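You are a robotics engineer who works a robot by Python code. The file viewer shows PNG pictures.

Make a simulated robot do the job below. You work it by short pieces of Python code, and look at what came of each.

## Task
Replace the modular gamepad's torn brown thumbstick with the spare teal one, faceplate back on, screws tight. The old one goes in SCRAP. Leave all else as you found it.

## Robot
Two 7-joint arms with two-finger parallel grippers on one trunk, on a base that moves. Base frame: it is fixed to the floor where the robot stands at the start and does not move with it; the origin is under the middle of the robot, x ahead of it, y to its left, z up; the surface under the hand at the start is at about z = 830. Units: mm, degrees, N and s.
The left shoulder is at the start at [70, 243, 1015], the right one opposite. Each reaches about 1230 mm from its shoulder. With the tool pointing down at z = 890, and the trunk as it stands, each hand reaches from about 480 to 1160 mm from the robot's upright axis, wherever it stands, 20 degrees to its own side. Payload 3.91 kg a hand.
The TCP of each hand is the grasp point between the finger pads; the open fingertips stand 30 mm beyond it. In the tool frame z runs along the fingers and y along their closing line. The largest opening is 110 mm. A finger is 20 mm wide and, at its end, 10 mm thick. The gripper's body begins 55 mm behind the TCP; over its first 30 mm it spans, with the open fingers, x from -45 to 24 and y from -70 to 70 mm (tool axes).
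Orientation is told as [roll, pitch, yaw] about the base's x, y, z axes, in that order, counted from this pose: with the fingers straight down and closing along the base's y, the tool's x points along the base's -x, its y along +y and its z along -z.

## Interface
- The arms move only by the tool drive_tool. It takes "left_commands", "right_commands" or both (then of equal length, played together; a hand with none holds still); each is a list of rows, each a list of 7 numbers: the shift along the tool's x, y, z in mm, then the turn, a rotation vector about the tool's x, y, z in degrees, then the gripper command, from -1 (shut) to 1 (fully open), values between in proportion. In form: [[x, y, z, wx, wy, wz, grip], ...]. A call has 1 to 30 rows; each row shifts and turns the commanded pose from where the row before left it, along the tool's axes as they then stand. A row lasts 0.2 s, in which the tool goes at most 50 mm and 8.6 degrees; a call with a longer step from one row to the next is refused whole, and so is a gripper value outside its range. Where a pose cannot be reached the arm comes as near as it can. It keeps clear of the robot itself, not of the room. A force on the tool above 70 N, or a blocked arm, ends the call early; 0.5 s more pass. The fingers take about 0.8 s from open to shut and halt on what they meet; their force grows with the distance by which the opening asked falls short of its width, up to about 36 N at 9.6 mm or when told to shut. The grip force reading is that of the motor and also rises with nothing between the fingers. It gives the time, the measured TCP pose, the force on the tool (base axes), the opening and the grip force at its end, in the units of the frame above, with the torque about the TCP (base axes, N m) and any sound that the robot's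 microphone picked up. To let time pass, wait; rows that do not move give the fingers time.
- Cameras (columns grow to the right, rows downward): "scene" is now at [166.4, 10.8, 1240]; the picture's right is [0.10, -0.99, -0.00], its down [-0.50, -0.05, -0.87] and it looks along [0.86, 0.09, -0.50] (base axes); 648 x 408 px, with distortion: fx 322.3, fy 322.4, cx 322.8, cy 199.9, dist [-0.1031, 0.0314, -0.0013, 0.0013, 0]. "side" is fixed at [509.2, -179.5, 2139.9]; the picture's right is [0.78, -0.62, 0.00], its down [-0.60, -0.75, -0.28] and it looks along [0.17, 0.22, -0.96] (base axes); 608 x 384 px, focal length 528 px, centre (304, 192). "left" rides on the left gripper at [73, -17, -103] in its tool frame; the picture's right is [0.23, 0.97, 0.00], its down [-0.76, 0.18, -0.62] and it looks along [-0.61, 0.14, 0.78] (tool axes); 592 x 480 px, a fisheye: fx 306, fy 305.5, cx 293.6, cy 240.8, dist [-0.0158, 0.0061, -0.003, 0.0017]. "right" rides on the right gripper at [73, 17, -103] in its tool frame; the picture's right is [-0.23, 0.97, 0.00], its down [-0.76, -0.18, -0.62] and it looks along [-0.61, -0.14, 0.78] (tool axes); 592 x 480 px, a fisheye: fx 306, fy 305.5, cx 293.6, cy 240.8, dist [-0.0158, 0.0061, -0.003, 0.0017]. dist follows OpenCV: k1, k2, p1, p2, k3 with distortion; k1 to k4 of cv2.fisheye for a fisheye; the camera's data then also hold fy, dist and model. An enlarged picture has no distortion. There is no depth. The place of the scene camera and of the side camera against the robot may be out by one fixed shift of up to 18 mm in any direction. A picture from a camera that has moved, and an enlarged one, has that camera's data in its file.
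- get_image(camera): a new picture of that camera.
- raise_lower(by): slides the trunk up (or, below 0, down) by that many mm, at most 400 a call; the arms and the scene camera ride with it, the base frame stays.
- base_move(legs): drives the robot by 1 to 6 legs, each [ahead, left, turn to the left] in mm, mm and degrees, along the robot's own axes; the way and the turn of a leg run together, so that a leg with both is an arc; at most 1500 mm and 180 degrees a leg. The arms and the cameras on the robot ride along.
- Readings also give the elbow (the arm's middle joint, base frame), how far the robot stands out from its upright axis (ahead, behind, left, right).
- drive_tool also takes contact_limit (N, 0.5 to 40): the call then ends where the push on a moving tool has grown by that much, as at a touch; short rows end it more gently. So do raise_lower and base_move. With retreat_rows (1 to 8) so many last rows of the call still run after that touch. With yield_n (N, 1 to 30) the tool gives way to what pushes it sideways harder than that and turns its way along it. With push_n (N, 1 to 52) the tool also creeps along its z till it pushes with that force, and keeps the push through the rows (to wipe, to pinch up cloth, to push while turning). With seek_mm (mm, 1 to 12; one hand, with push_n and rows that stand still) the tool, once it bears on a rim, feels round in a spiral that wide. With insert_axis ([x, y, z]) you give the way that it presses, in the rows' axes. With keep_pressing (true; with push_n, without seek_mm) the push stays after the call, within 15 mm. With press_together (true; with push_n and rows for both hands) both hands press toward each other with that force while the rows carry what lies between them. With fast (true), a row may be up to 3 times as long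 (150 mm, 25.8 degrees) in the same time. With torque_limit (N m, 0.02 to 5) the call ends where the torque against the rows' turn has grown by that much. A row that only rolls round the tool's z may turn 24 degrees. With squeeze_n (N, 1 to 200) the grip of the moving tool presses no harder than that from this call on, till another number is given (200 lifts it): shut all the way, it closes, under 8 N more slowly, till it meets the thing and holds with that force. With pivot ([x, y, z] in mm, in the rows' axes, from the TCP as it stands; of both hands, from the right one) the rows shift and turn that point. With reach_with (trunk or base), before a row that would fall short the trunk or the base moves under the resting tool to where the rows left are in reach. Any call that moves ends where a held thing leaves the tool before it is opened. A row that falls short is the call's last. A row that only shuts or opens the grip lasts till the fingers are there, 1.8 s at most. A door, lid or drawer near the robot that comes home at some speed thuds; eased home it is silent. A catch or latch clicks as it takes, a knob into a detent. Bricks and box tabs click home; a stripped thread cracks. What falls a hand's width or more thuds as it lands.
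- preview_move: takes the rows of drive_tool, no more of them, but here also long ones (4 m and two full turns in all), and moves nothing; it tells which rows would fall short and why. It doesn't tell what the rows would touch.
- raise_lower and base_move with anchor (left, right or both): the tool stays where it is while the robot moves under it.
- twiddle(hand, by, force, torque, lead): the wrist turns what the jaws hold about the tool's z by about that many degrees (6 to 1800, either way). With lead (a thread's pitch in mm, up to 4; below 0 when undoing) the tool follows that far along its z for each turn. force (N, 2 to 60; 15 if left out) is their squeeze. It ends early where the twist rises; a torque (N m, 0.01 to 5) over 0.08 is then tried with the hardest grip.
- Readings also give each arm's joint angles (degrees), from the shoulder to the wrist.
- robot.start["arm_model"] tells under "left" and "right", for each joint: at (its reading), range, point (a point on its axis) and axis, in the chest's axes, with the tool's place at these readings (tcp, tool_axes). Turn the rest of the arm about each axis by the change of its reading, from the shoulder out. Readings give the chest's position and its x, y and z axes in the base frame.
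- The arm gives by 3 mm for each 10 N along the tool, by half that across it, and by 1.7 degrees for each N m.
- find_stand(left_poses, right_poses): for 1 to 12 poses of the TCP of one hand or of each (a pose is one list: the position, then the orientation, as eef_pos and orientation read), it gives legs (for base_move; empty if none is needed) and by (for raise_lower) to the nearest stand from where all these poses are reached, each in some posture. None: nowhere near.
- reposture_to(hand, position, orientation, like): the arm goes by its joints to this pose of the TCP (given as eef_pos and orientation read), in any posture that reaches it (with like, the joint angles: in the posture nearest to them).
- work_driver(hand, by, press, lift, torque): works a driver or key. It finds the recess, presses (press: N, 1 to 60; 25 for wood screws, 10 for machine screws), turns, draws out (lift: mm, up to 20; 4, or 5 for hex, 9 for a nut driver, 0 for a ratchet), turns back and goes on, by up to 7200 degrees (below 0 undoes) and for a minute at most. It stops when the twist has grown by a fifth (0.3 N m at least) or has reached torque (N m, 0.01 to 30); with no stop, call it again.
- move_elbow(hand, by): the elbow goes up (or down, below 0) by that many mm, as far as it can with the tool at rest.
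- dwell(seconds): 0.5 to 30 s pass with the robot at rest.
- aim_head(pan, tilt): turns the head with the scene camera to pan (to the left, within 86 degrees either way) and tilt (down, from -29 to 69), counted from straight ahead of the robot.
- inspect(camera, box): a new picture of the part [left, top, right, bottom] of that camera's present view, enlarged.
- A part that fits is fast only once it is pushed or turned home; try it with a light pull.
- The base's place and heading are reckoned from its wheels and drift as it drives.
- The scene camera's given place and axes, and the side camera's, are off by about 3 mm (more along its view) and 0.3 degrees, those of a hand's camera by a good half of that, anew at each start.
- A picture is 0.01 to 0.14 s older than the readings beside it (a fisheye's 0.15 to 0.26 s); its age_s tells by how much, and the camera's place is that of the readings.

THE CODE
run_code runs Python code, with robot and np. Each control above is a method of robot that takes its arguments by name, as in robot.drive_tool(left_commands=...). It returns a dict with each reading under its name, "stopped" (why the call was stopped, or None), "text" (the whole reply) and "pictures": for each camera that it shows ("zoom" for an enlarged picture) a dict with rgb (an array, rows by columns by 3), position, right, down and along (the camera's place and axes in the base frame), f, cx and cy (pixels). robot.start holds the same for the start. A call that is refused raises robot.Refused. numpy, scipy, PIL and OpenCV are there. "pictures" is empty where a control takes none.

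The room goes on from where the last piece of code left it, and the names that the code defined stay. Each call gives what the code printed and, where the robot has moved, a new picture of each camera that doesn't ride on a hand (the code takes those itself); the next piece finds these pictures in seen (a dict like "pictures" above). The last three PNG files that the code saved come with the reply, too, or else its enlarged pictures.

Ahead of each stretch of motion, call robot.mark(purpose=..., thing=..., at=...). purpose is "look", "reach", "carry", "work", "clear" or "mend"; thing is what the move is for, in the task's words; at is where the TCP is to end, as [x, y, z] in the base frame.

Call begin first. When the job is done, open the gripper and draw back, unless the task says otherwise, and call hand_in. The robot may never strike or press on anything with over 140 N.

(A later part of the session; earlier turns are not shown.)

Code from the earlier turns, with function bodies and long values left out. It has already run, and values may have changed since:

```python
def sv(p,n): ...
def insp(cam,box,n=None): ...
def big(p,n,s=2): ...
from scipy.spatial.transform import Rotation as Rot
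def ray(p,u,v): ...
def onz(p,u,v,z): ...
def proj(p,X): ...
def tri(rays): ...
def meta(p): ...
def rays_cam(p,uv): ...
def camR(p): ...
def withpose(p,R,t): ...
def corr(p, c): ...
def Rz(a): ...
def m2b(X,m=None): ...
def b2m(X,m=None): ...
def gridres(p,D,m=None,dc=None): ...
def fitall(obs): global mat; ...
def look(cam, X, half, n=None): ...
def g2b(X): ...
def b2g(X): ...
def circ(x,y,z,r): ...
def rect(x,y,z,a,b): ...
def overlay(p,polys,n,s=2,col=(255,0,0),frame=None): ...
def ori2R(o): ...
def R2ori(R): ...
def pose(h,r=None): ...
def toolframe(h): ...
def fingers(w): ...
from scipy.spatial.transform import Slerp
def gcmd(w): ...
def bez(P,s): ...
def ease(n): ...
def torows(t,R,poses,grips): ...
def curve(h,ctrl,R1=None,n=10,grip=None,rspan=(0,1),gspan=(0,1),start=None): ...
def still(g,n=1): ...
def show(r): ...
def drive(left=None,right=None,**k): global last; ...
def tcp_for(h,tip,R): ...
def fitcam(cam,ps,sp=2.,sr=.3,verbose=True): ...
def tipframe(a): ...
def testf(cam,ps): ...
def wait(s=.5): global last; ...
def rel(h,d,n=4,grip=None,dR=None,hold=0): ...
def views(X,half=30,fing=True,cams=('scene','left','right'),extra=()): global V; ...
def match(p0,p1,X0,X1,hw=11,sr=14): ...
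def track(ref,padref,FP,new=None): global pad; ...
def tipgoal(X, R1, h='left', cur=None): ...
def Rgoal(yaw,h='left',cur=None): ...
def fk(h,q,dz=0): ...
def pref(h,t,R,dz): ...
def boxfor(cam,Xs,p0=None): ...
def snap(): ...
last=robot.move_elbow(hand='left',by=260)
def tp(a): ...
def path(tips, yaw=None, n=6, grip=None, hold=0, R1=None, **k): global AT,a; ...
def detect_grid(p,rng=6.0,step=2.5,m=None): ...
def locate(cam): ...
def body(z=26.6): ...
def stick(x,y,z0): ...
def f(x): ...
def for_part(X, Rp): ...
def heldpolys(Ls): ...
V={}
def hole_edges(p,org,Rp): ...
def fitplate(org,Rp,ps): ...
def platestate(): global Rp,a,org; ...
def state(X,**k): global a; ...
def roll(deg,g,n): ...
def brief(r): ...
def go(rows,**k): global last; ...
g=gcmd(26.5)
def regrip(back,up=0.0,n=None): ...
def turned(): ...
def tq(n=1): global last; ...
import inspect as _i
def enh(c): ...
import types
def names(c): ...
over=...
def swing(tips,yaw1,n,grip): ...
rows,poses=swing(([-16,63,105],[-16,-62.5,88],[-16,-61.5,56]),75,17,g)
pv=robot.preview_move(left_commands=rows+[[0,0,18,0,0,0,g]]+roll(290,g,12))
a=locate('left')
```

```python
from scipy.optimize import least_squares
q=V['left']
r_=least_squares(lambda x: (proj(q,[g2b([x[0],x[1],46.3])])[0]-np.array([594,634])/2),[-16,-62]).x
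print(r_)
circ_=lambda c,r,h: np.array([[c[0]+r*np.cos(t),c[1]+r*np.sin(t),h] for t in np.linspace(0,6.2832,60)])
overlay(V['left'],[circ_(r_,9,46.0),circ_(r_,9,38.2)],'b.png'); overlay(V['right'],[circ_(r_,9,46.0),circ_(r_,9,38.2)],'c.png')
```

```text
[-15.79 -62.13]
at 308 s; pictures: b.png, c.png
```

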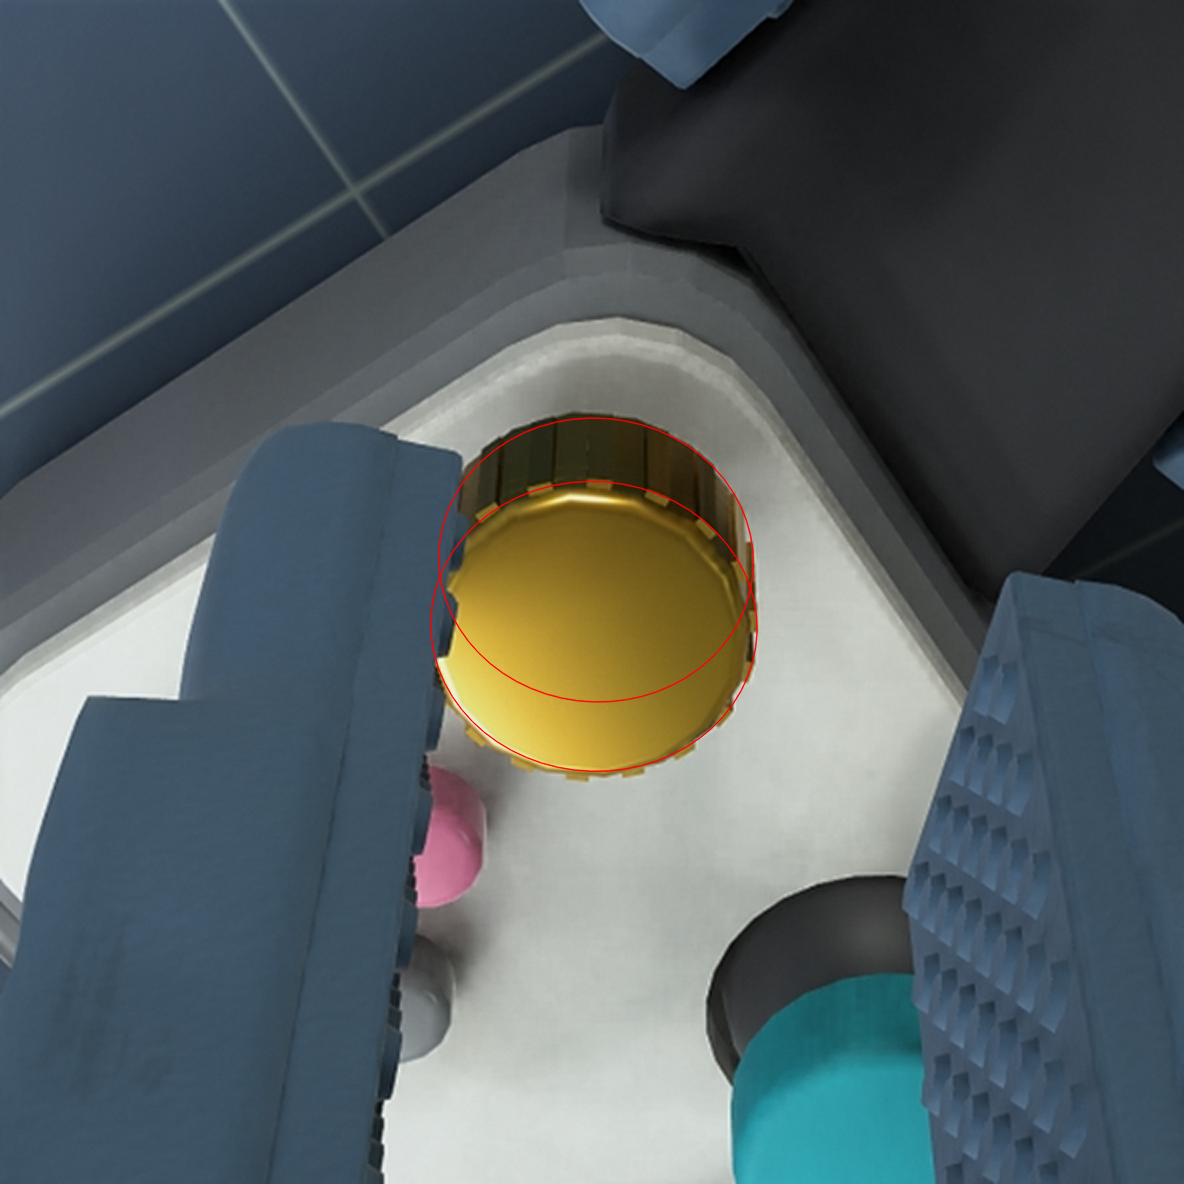

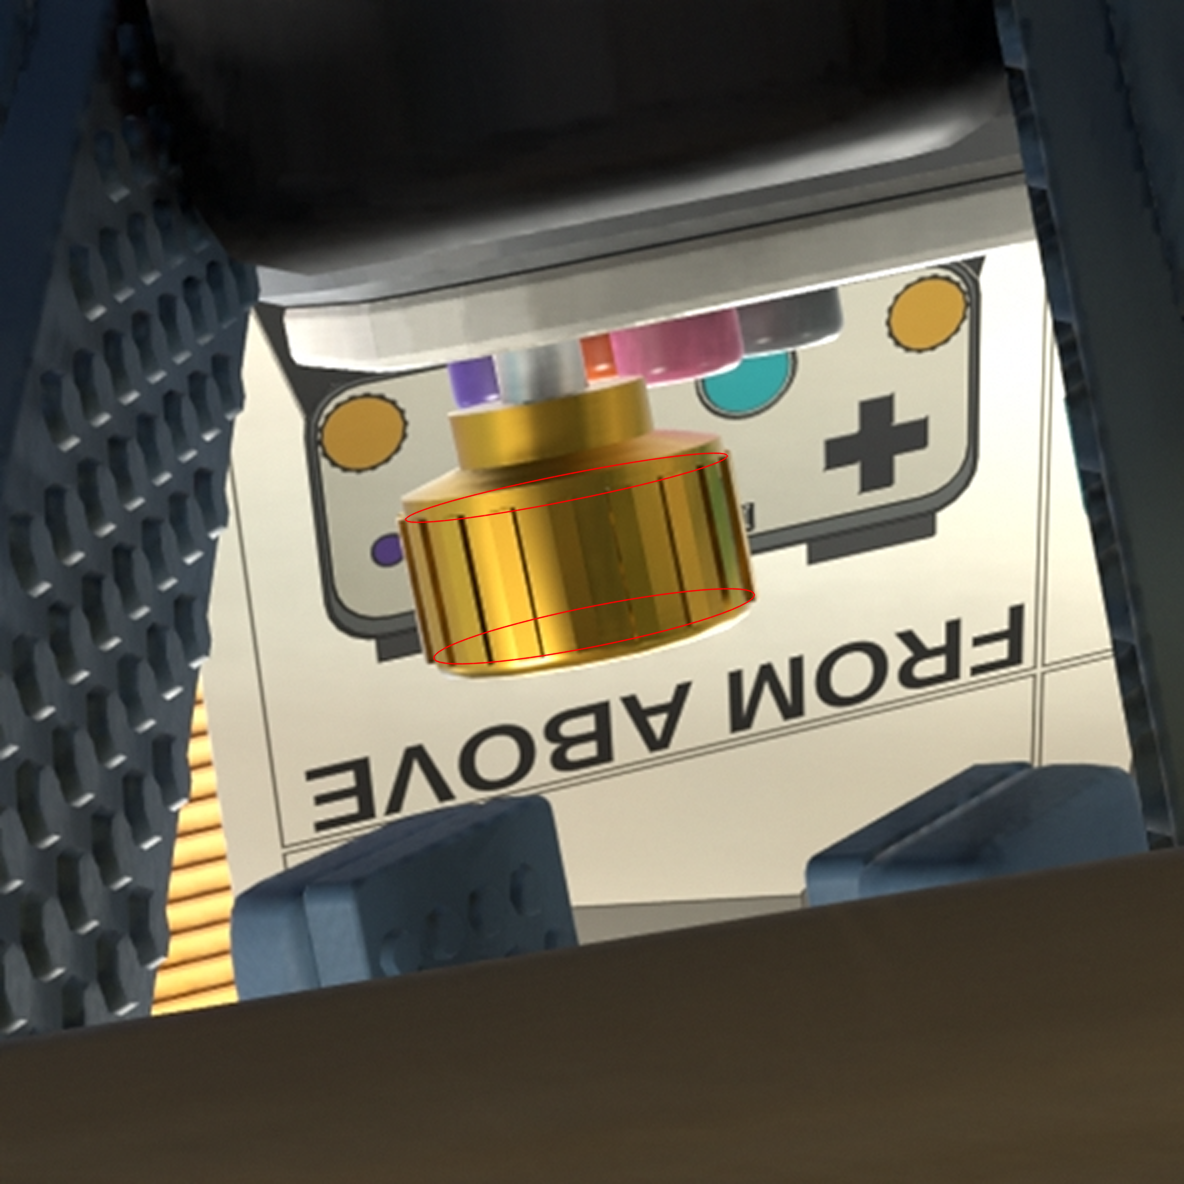

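```python
S=[-15.7,-62.0]
rows=path([g2b(S+[55]),g2b(S+[49]),g2b(S+[38.2])],73,n=5)+still(-1,2)
robot.mark(purpose='reach',thing='right faceplate screw',at=AT)
go(rows,squeeze_n=25)
a=locate('left')
views(S+[44],half=28)
```

```text
t 310.9 None L [720.6, -57.5, 906.1] [-0.1, -0.1, 73.1] F [-1.2, 3.3, 1.8] T [0.01, 0.0, -0.03] w 16.4 elbow 1204.6 ['left_mean force: [-0.86, 2.16, 1.87]', 'right_mean force: [-0.14, -1.33, 0.09]']
left n 1394 med 0.026 cal [-2.95 -2.29  0.06 -0.02 -0.15 -0.02]
 tip in pad frame [-14.73 -61.14  38.04] mat [ 40.88 -84.25  38.04] ori [-0.28 -0.11 73.1 ] offset [ 2.87  1.54 -4.12]
at 311 s; pictures: scene, side, a.png, b.png, c.png
```

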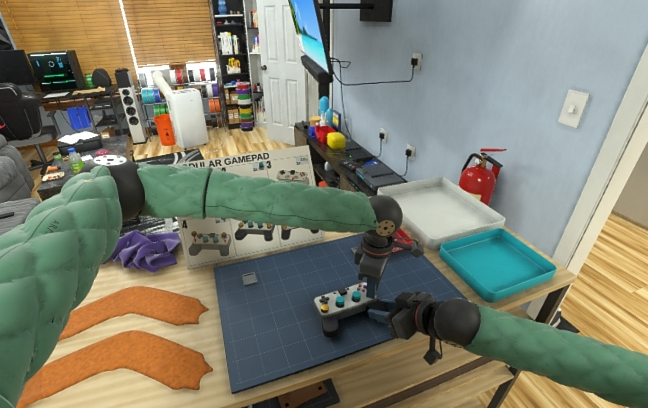

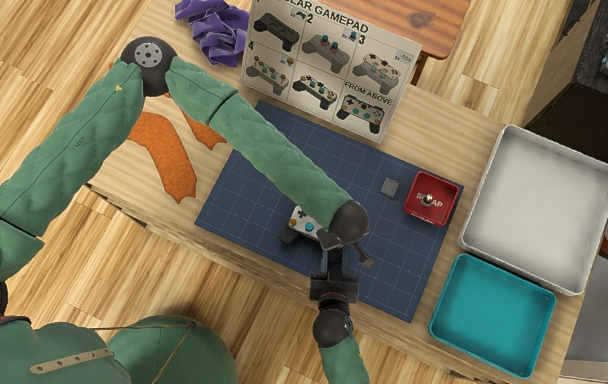

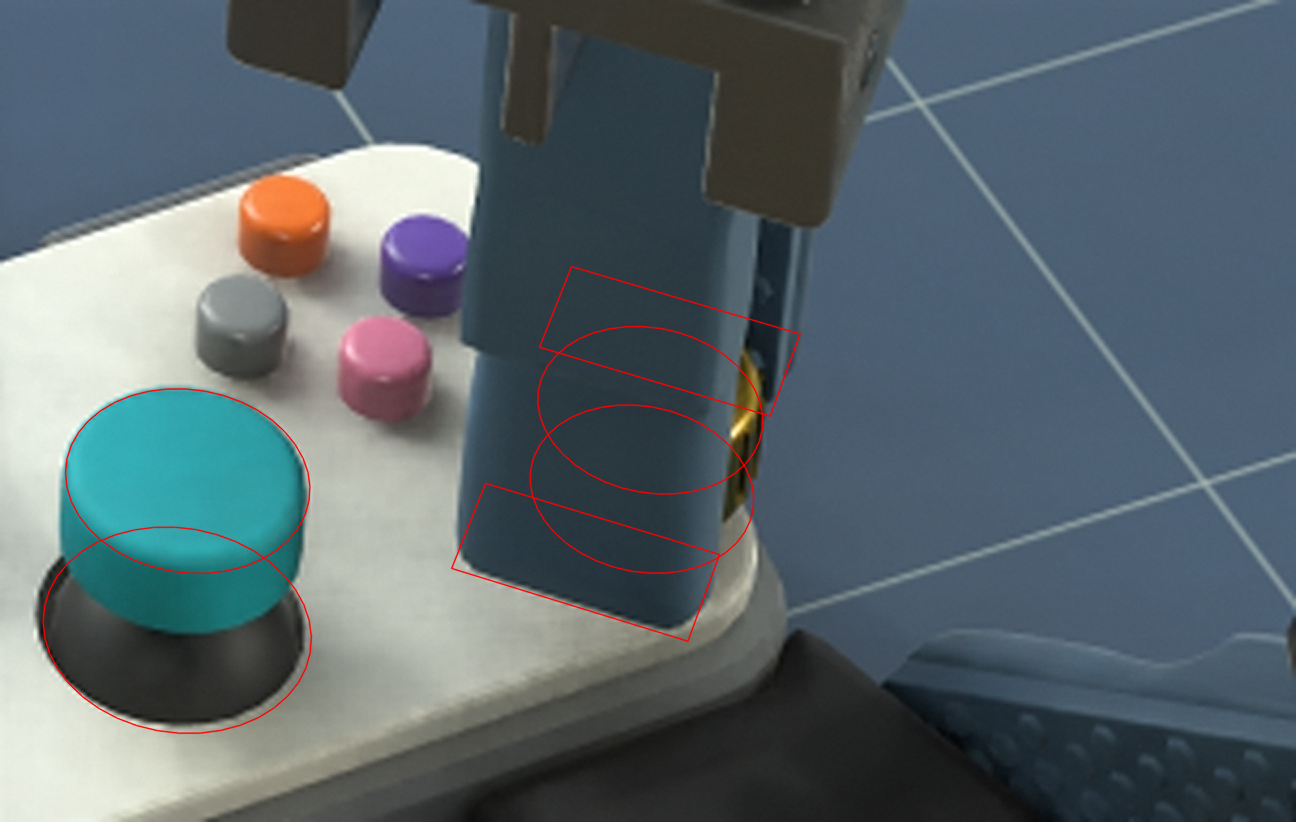

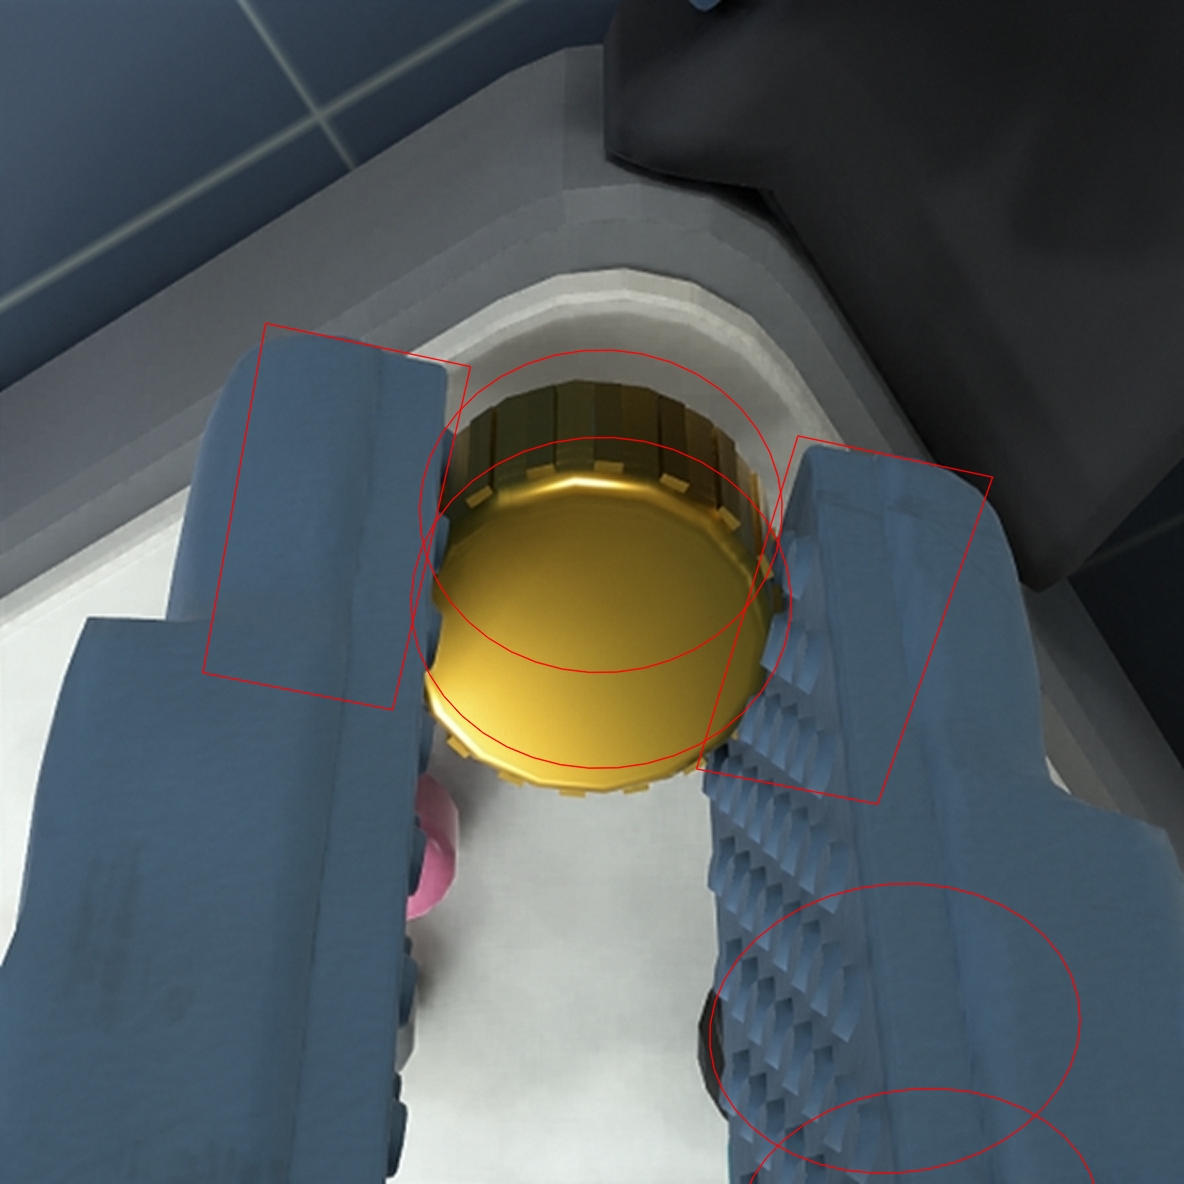

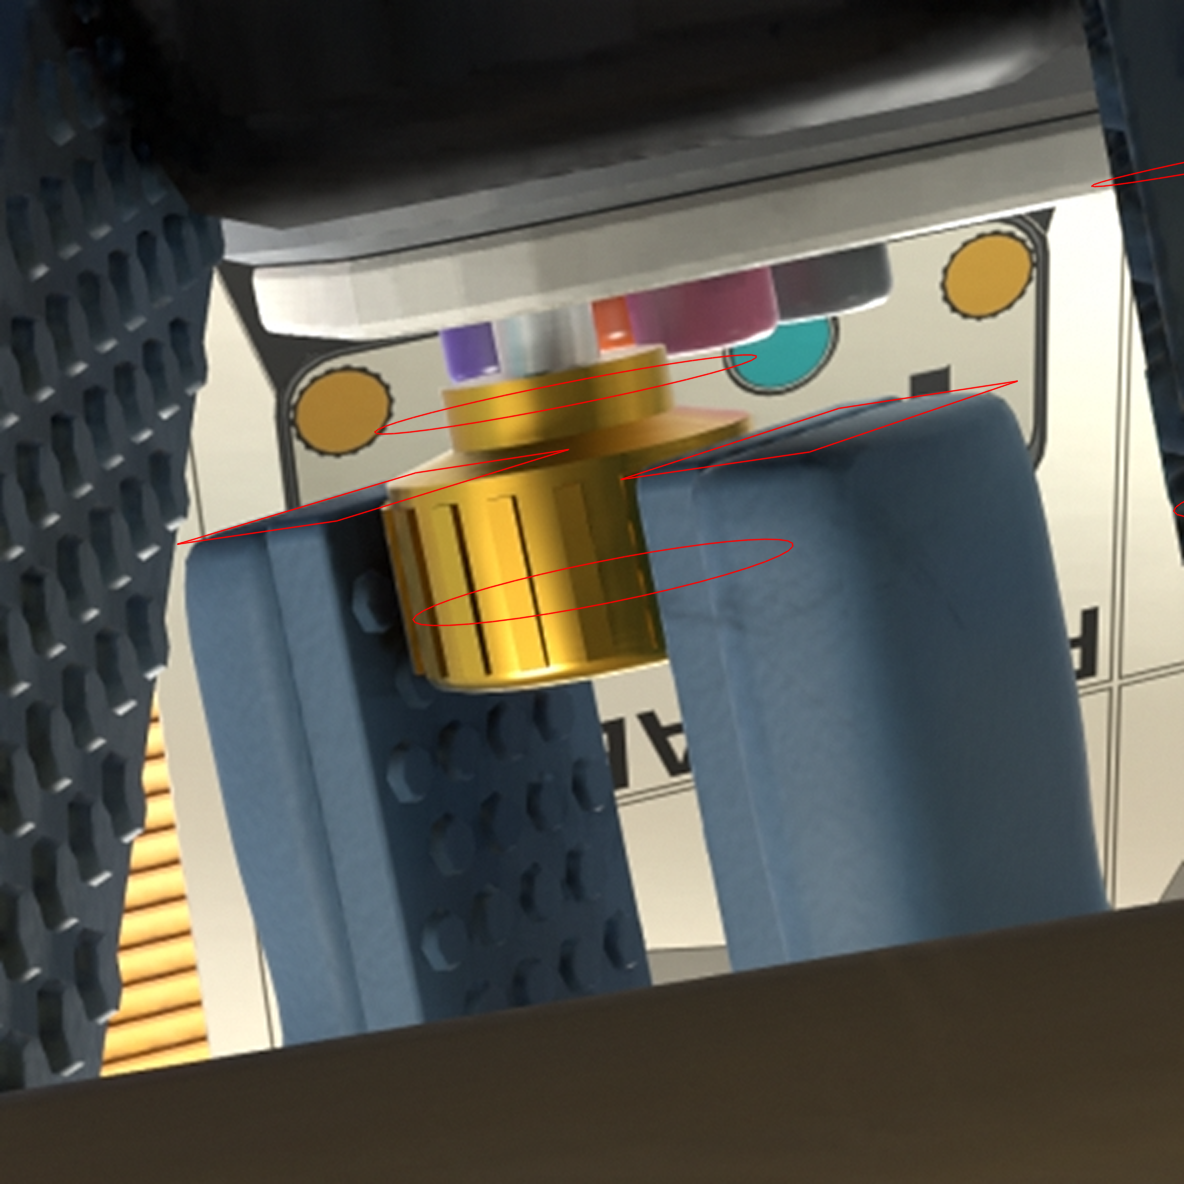

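```python
robot.mark(purpose='work',thing='right faceplate screw',at=[720.3,-58.4,904.5])
r=go([[0.9,0,1.4,0,0,4,-1]]+roll(236,-1,11)); assert not r['stopped']
look('right',g2b(S+[40]),22,'a.png')
regrip(240,up=0.4)
r=go(roll(240,-1,10),torque_limit=0.12)
look('right',g2b(S+[40]),22,'b.png')
a=locate('left')
look('left',g2b(S+[42]),24,'c.png')
```

```text
t 313.8 None L [720.2, -58.4, 905.5] [0.1, -0.1, -166.9] F [-5.9, -0.3, 5.7] T [-0.01, 0.2, 0.01] w 16.4 elbow 1229.0 []
t 314.6 None L [721.5, -58.0, 903.9] [0.1, 0.3, -167.0] F [0.2, -1.3, 0.1] T [0.0, 0.0, 0.0] w 26.5 elbow 1232.5 []
t 317.3 None L [720.1, -57.5, 904.8] [-0.2, -0.4, 73.3] F [0.4, 1.1, -0.2] T [0.04, -0.01, -0.01] w 26.5 elbow 1209.0 []
t 318.5 None L [720.0, -56.8, 905.2] [-0.2, 0.0, 73.3] F [-0.6, -0.4, -0.2] T [-0.03, -0.04, -0.02] w 16.7 elbow 1206.3 ['left_mean force: [-0.59, -0.31, 0.32]', 'right_mean force: [0.42, -0.66, 0.57]']
t 321.6 None L [721.1, -57.9, 904.3] [0.1, -0.1, -166.7] F [-2.2, 0.0, -0.7] T [-0.03, 0.02, 0.0] w 16.8 elbow 1229.2 []
left n 1526 med 0.03 cal [ 0.48 -3.02 -2.55  0.12 -0.06  0.11]
 tip in pad frame [-15.4  -62.3   35.82] mat [ 40.25 -85.43  35.82] ori [   0.02    0.19 -166.73] offset [ 2.44  0.7  -4.54]
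at 322 s; pictures: scene, side, a.png, b.png, c.png
```

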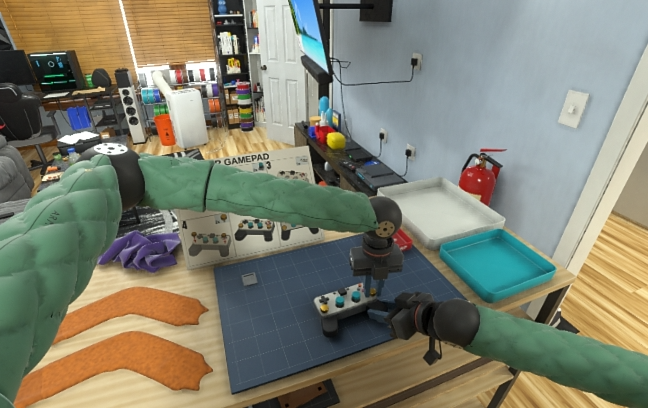

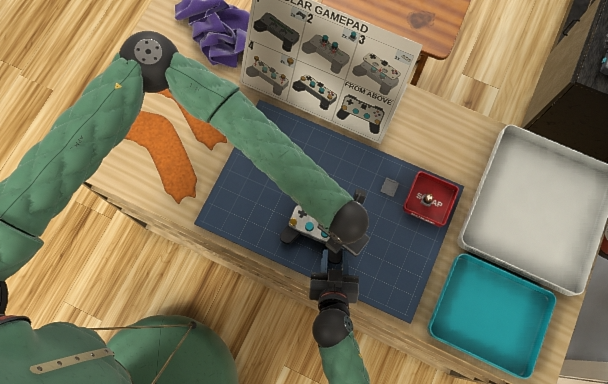

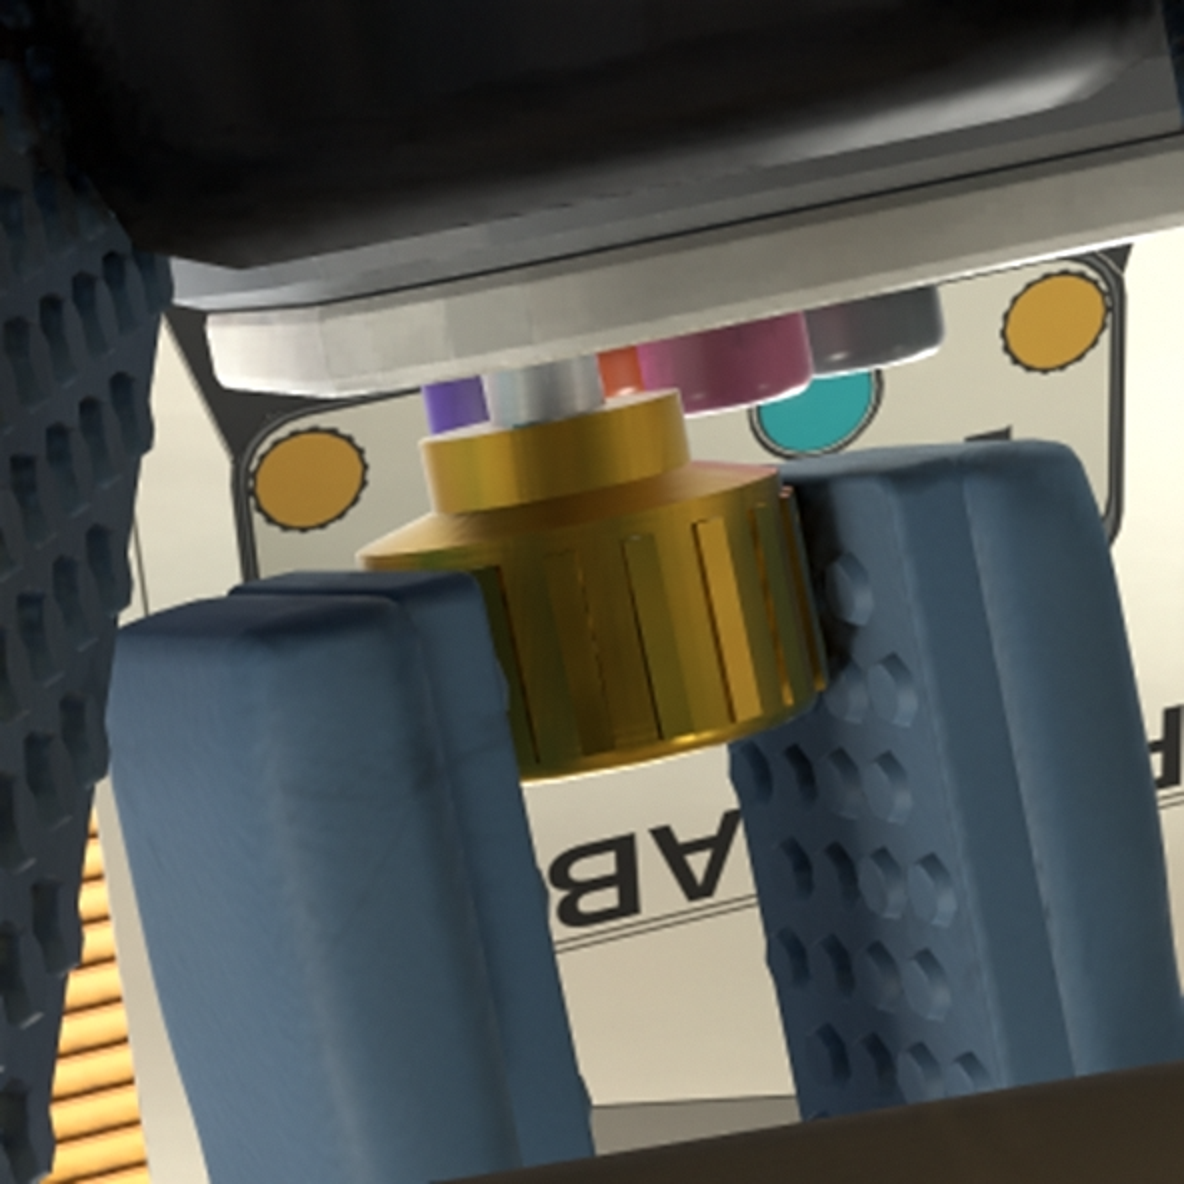

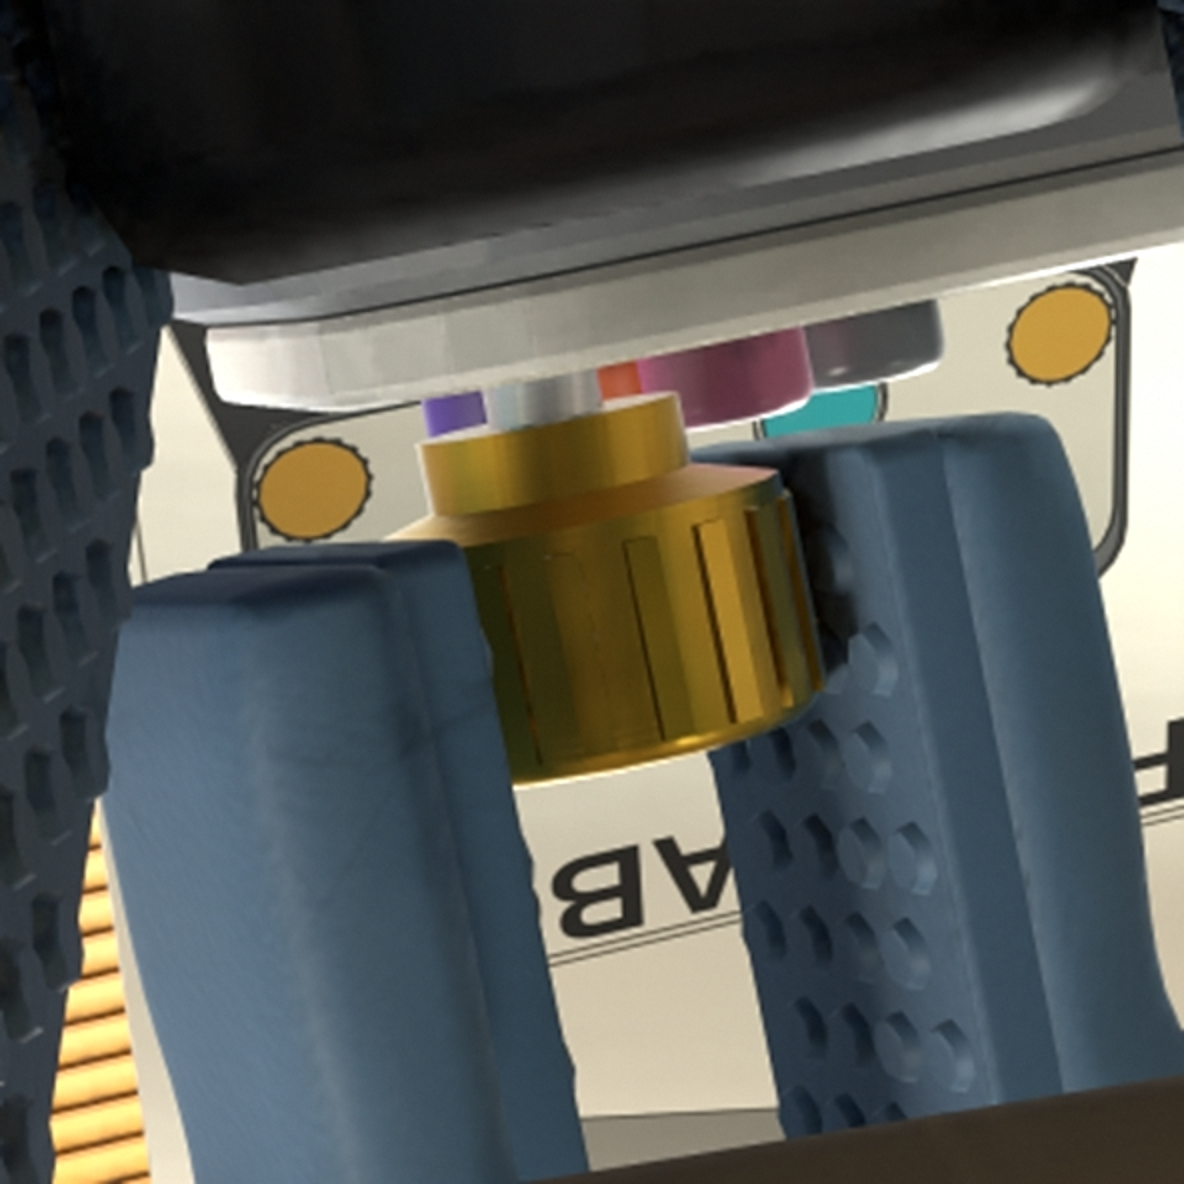

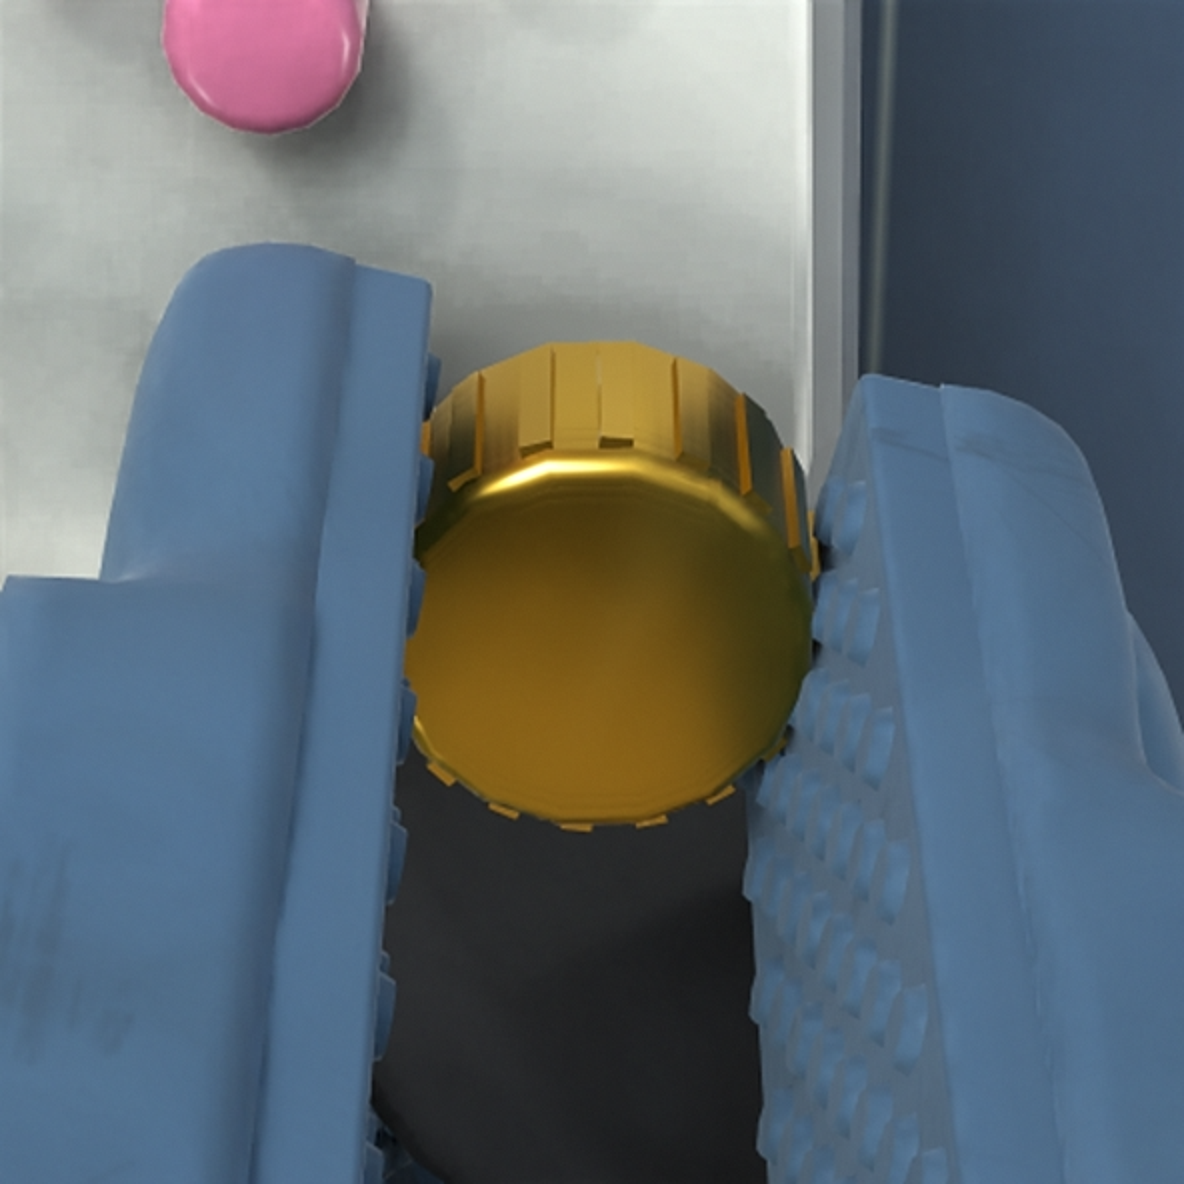

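```python
back=240
for k_ in range(3):
    regrip(back,up=0.4 if k_==0 else 0)
    r=go(roll(250,-1,11),torque_limit=0.12); back=250
    if r['stopped']: break
look('right',g2b(S+[40]),22,'b.png')
a=locate('left')
print(last['text'])
```

```text
t 323.0 None L [721.0, -58.0, 905.4] [0.1, -0.1, -166.7] F [0.2, -0.3, 0.2] T [-0.05, -0.01, 0.01] w 26.5 elbow 1233.2 []
t 325.5 None L [720.2, -58.0, 904.9] [0.0, -0.1, 73.1] F [0.4, -0.3, -1.1] T [0.02, -0.01, 0.0] w 26.5 elbow 1208.4 []
t 326.9 None L [720.3, -58.1, 903.3] [0.0, -0.1, 73.1] F [-2.8, 0.2, -0.2] T [-0.05, 0.14, -0.02] w 16.8 elbow 1208.4 ['left_mean force: [-1.7, 0.35, 0.04]', 'right_mean force: [0.83, -0.97, 0.65]']
t 330.3 None L [721.6, -58.6, 902.2] [-0.1, 0.1, -177.0] F [0.6, 2.3, -2.6] T [0.01, -0.06, -0.06] w 16.8 elbow 1231.5 []
t 331.9 None L [720.1, -57.8, 905.1] [-0.2, 0.0, -177.0] F [0.9, -0.1, 0.2] T [0.03, 0.0, -0.03] w 26.8 elbow 1232.7 ['left_mean force: [0.09, 0.43, -1.22]', 'right_mean force: [-0.77, -2.03, 0.59]']
t 334.5 None L [720.4, -58.2, 904.7] [-0.3, 0.0, 73.2] F [-0.1, 0.3, -0.3] T [-0.03, 0.01, 0.01] w 26.8 elbow 1209.3 []
t 335.8 None L [721.7, -59.3, 904.9] [-0.2, -0.2, 73.3] F [-0.2, 0.8, 1.7] T [0.02, -0.01, 0.0] w 16.6 elbow 1207.3 ['left_mean force: [-0.44, 0.42, 1.04]', 'right_mean force: [0.63, -0.78, 0.08]']
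t 338.4 None L [722.3, -58.4, 905.6] [-0.2, 0.1, -176.9] F [0.3, 0.2, -0.4] T [-0.01, -0.04, 0.0] w 16.6 elbow 1231.7 []
t 339.2 None L [721.0, -57.6, 904.7] [-0.3, 0.1, -176.9] F [-0.8, 0.3, -0.2] T [0.0, 0.03, 0.0] w 26.6 elbow 1232.8 ['left_mean force: [0.18, 0.14, -0.52]', 'right_mean force: [0.81, -0.86, -0.4]']
t 341.9 None L [721.1, -58.0, 904.9] [0.1, -0.2, 73.1] F [-0.6, 1.3, 0.4] T [0.01, -0.03, 0.01] w 26.6 elbow 1208.5 []
t 343.1 None L [721.3, -57.7, 904.5] [0.0, 0.2, 73.2] F [-2.4, 0.0, 0.3] T [-0.01, -0.01, -0.01] w 16.5 elbow 1210.6 ['left_mean force: [-0.81, 0.1, -0.19]', 'right_mean force: [0.25, -0.84, 0.22]']
t 345.9 None L [722.6, -57.0, 904.5] [-0.2, 0.2, -176.8] F [-0.6, 1.0, -0.7] T [0.0, -0.04, -0.02] w 16.5 elbow 1235.3 []
left n 1644 med 0.032 cal [ 0.87 -4.5  -4.01  0.08  0.06 -0.09]
 tip in pad frame [-14.92 -62.9   36.28] mat [ 40.75 -86.01  36.28] ori [  -0.2     0.27 -176.76] offset [ 1.51 -0.67 -4.29]
time_s: 345.9
left_eef_pos: [722.6, -57.0, 904.5]
left_orientation: [-0.2, 0.2, -176.8]
left_wrist_force: [-0.6, 1.0, -0.7]
left_ft_torque: [0.0, -0.04, -0.02]
left_grip_width: 16.5
left_finger_force: 21.0
left_joint angles: [91.6, 21.9, -105.8, 101.3, 87.7, -74.7, -97.2]
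left_elbow: [584.0, 407.2, 1235.3]
right_eef_pos: [678.6, -87.5, 866.4]
right_orientation: [0.1, -57.5, 46.8]
right_wrist_force: [0.2, -2.1, 1.0]
right_ft_torque: [-0.05, -0.02, -0.1]
right_grip_width: 35.7
right_finger_force: 27.4
right_joint angles: [49.1, 53.1, -74.2, 124.2, 29.4, -36.8, 37.1]
right_elbow: [345.5, -656.0, 1006.2]
left joints allow a turn about the tool's z of: [70.0, -270.0]
trunk travel left (down, up): [-674.0, 266.0]
robot x, y, heading: [-0.7, -3.6, 0.0]
stands out: [820.0, 270.0, 490.0, 742.0]
chest position: [12.0, -1.8, 1228.8]
chest axes: [[1.0, 0.0, -0.0098], [0.0, 1.0, 0.0021], [0.0098, -0.0021, 1.0]]
head pan, tilt: [5.9, 29.6]
stops so far: 1
at 346 s; pictures: scene, side, b.png
```

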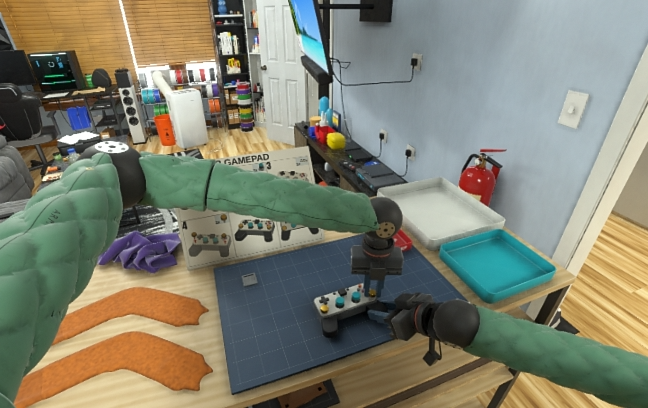

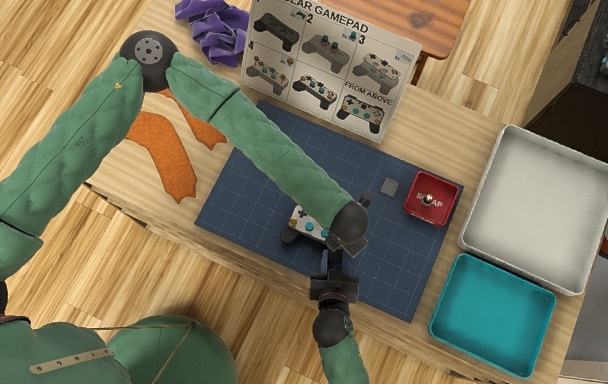

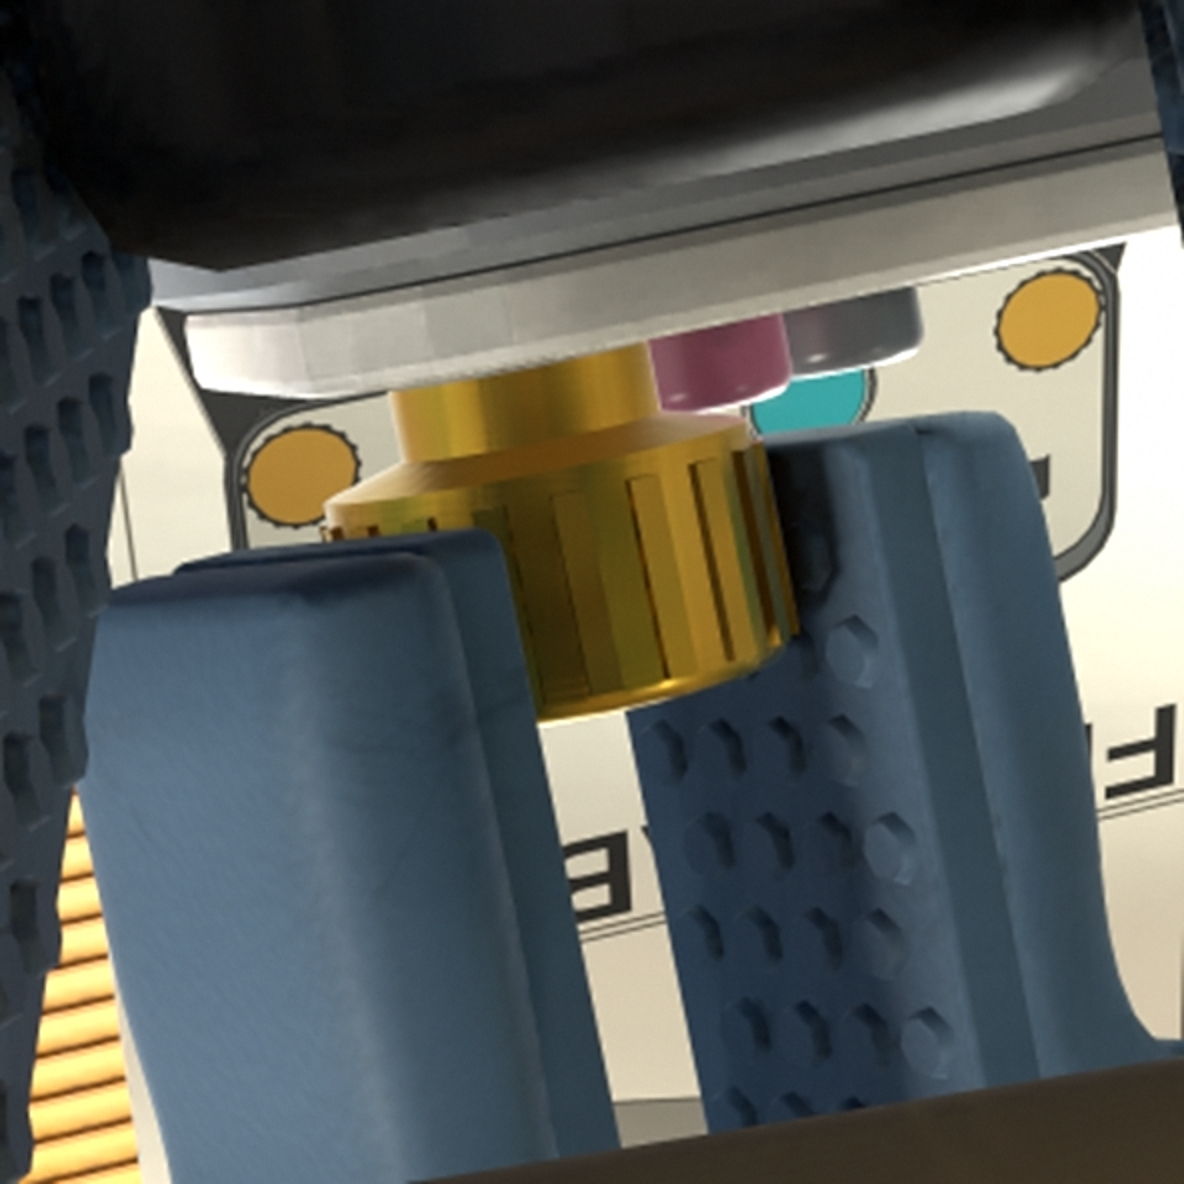

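```python
go(still(g,1)); assert last['left_grip_width']>23
r=go(roll(-250,g,11)); assert not r['stopped']
go(still(-1,1),squeeze_n=200); print(last['left_finger_force'])
r=go(roll(160,-1,7)+roll(125,-1,22),torque_limit=0.08)
print(last['text'])
look('right',g2b(S+[40]),22,'c.png')
p1=look('left',g2b(S+[42]),22,'a.png')
```

```text
t 346.4 None L [721.3, -58.7, 905.1] [-0.2, 0.2, -176.8] F [0.5, -0.7, -1.1] T [-0.01, -0.01, 0.0] w 26.3 elbow 1231.9 ['left_mean force: [-0.43, 1.69, -1.79]', 'right_mean force: [1.03, -1.53, -0.47]']
t 349.1 None L [720.4, -58.1, 904.3] [-0.1, -0.3, 73.3] F [0.4, -0.8, 0.3] T [0.0, 0.03, 0.01] w 26.3 elbow 1208.8 []
t 349.6 None L [720.3, -58.1, 904.5] [-0.2, 0.0, 73.3] F [-1.5, 1.3, -0.5] T [0.04, 0.03, -0.01] w 16.4 elbow 1209.9 ['left_mean force: [-1.17, 0.15, 0.0]', 'right_mean force: [0.44, -0.82, 0.01]']
36.1
t 354.1 stopped in row 20 (left hand): the torque grew by the amount asked; the commanded pose is now the measured one L [719.1, -57.2, 904.3] [0.1, 0.3, -154.8] F [0.6, 0.1, -0.4] T [-0.07, 0.0, -0.06] w 16.4 elbow 1227.0 ['stopped in row 20 (left hand): the torque grew by the amount asked; the commanded pose is now the measured one']
time_s: 354.1
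left_eef_pos: [719.1, -57.2, 904.3]
left_orientation: [0.1, 0.3, -154.8]
left_wrist_force: [0.6, 0.1, -0.4]
left_ft_torque: [-0.07, 0.0, -0.06]
left_grip_width: 16.4
left_finger_force: 36.6
left_joint angles: [91.2, 22.0, -105.3, 101.4, 87.3, -75.0, -75.0]
left_elbow: [584.5, 411.8, 1227.0]
right_eef_pos: [678.0, -87.5, 866.5]
right_orientation: [0.1, -57.4, 46.9]
right_wrist_force: [-0.4, 0.5, -2.1]
right_ft_torque: [-0.04, 0.02, 0.01]
right_grip_width: 35.7
right_finger_force: 27.2
right_joint angles: [49.3, 53.1, -74.3, 124.3, 29.6, -36.9, 37.0]
right_elbow: [339.5, -655.3, 1006.6]
left joints allow a turn about the tool's z of: [90.0, -250.0]
trunk travel left (down, up): [-674.0, 266.0]
robot x, y, heading: [-0.7, -3.6, 0.0]
stands out: [805.0, 270.0, 491.0, 742.0]
chest position: [12.4, -2.0, 1228.6]
chest axes: [[1.0, 0.0001, -0.0097], [0.0, 1.0, 0.0021], [0.0097, -0.0021, 1.0]]
head pan, tilt: [5.9, 29.6]
stops so far: 1
stopped in row 20 (left hand): the torque grew by the amount asked; the commanded pose is now the measured one
at 354 s; pictures: scene, side, c.png, a.png
```

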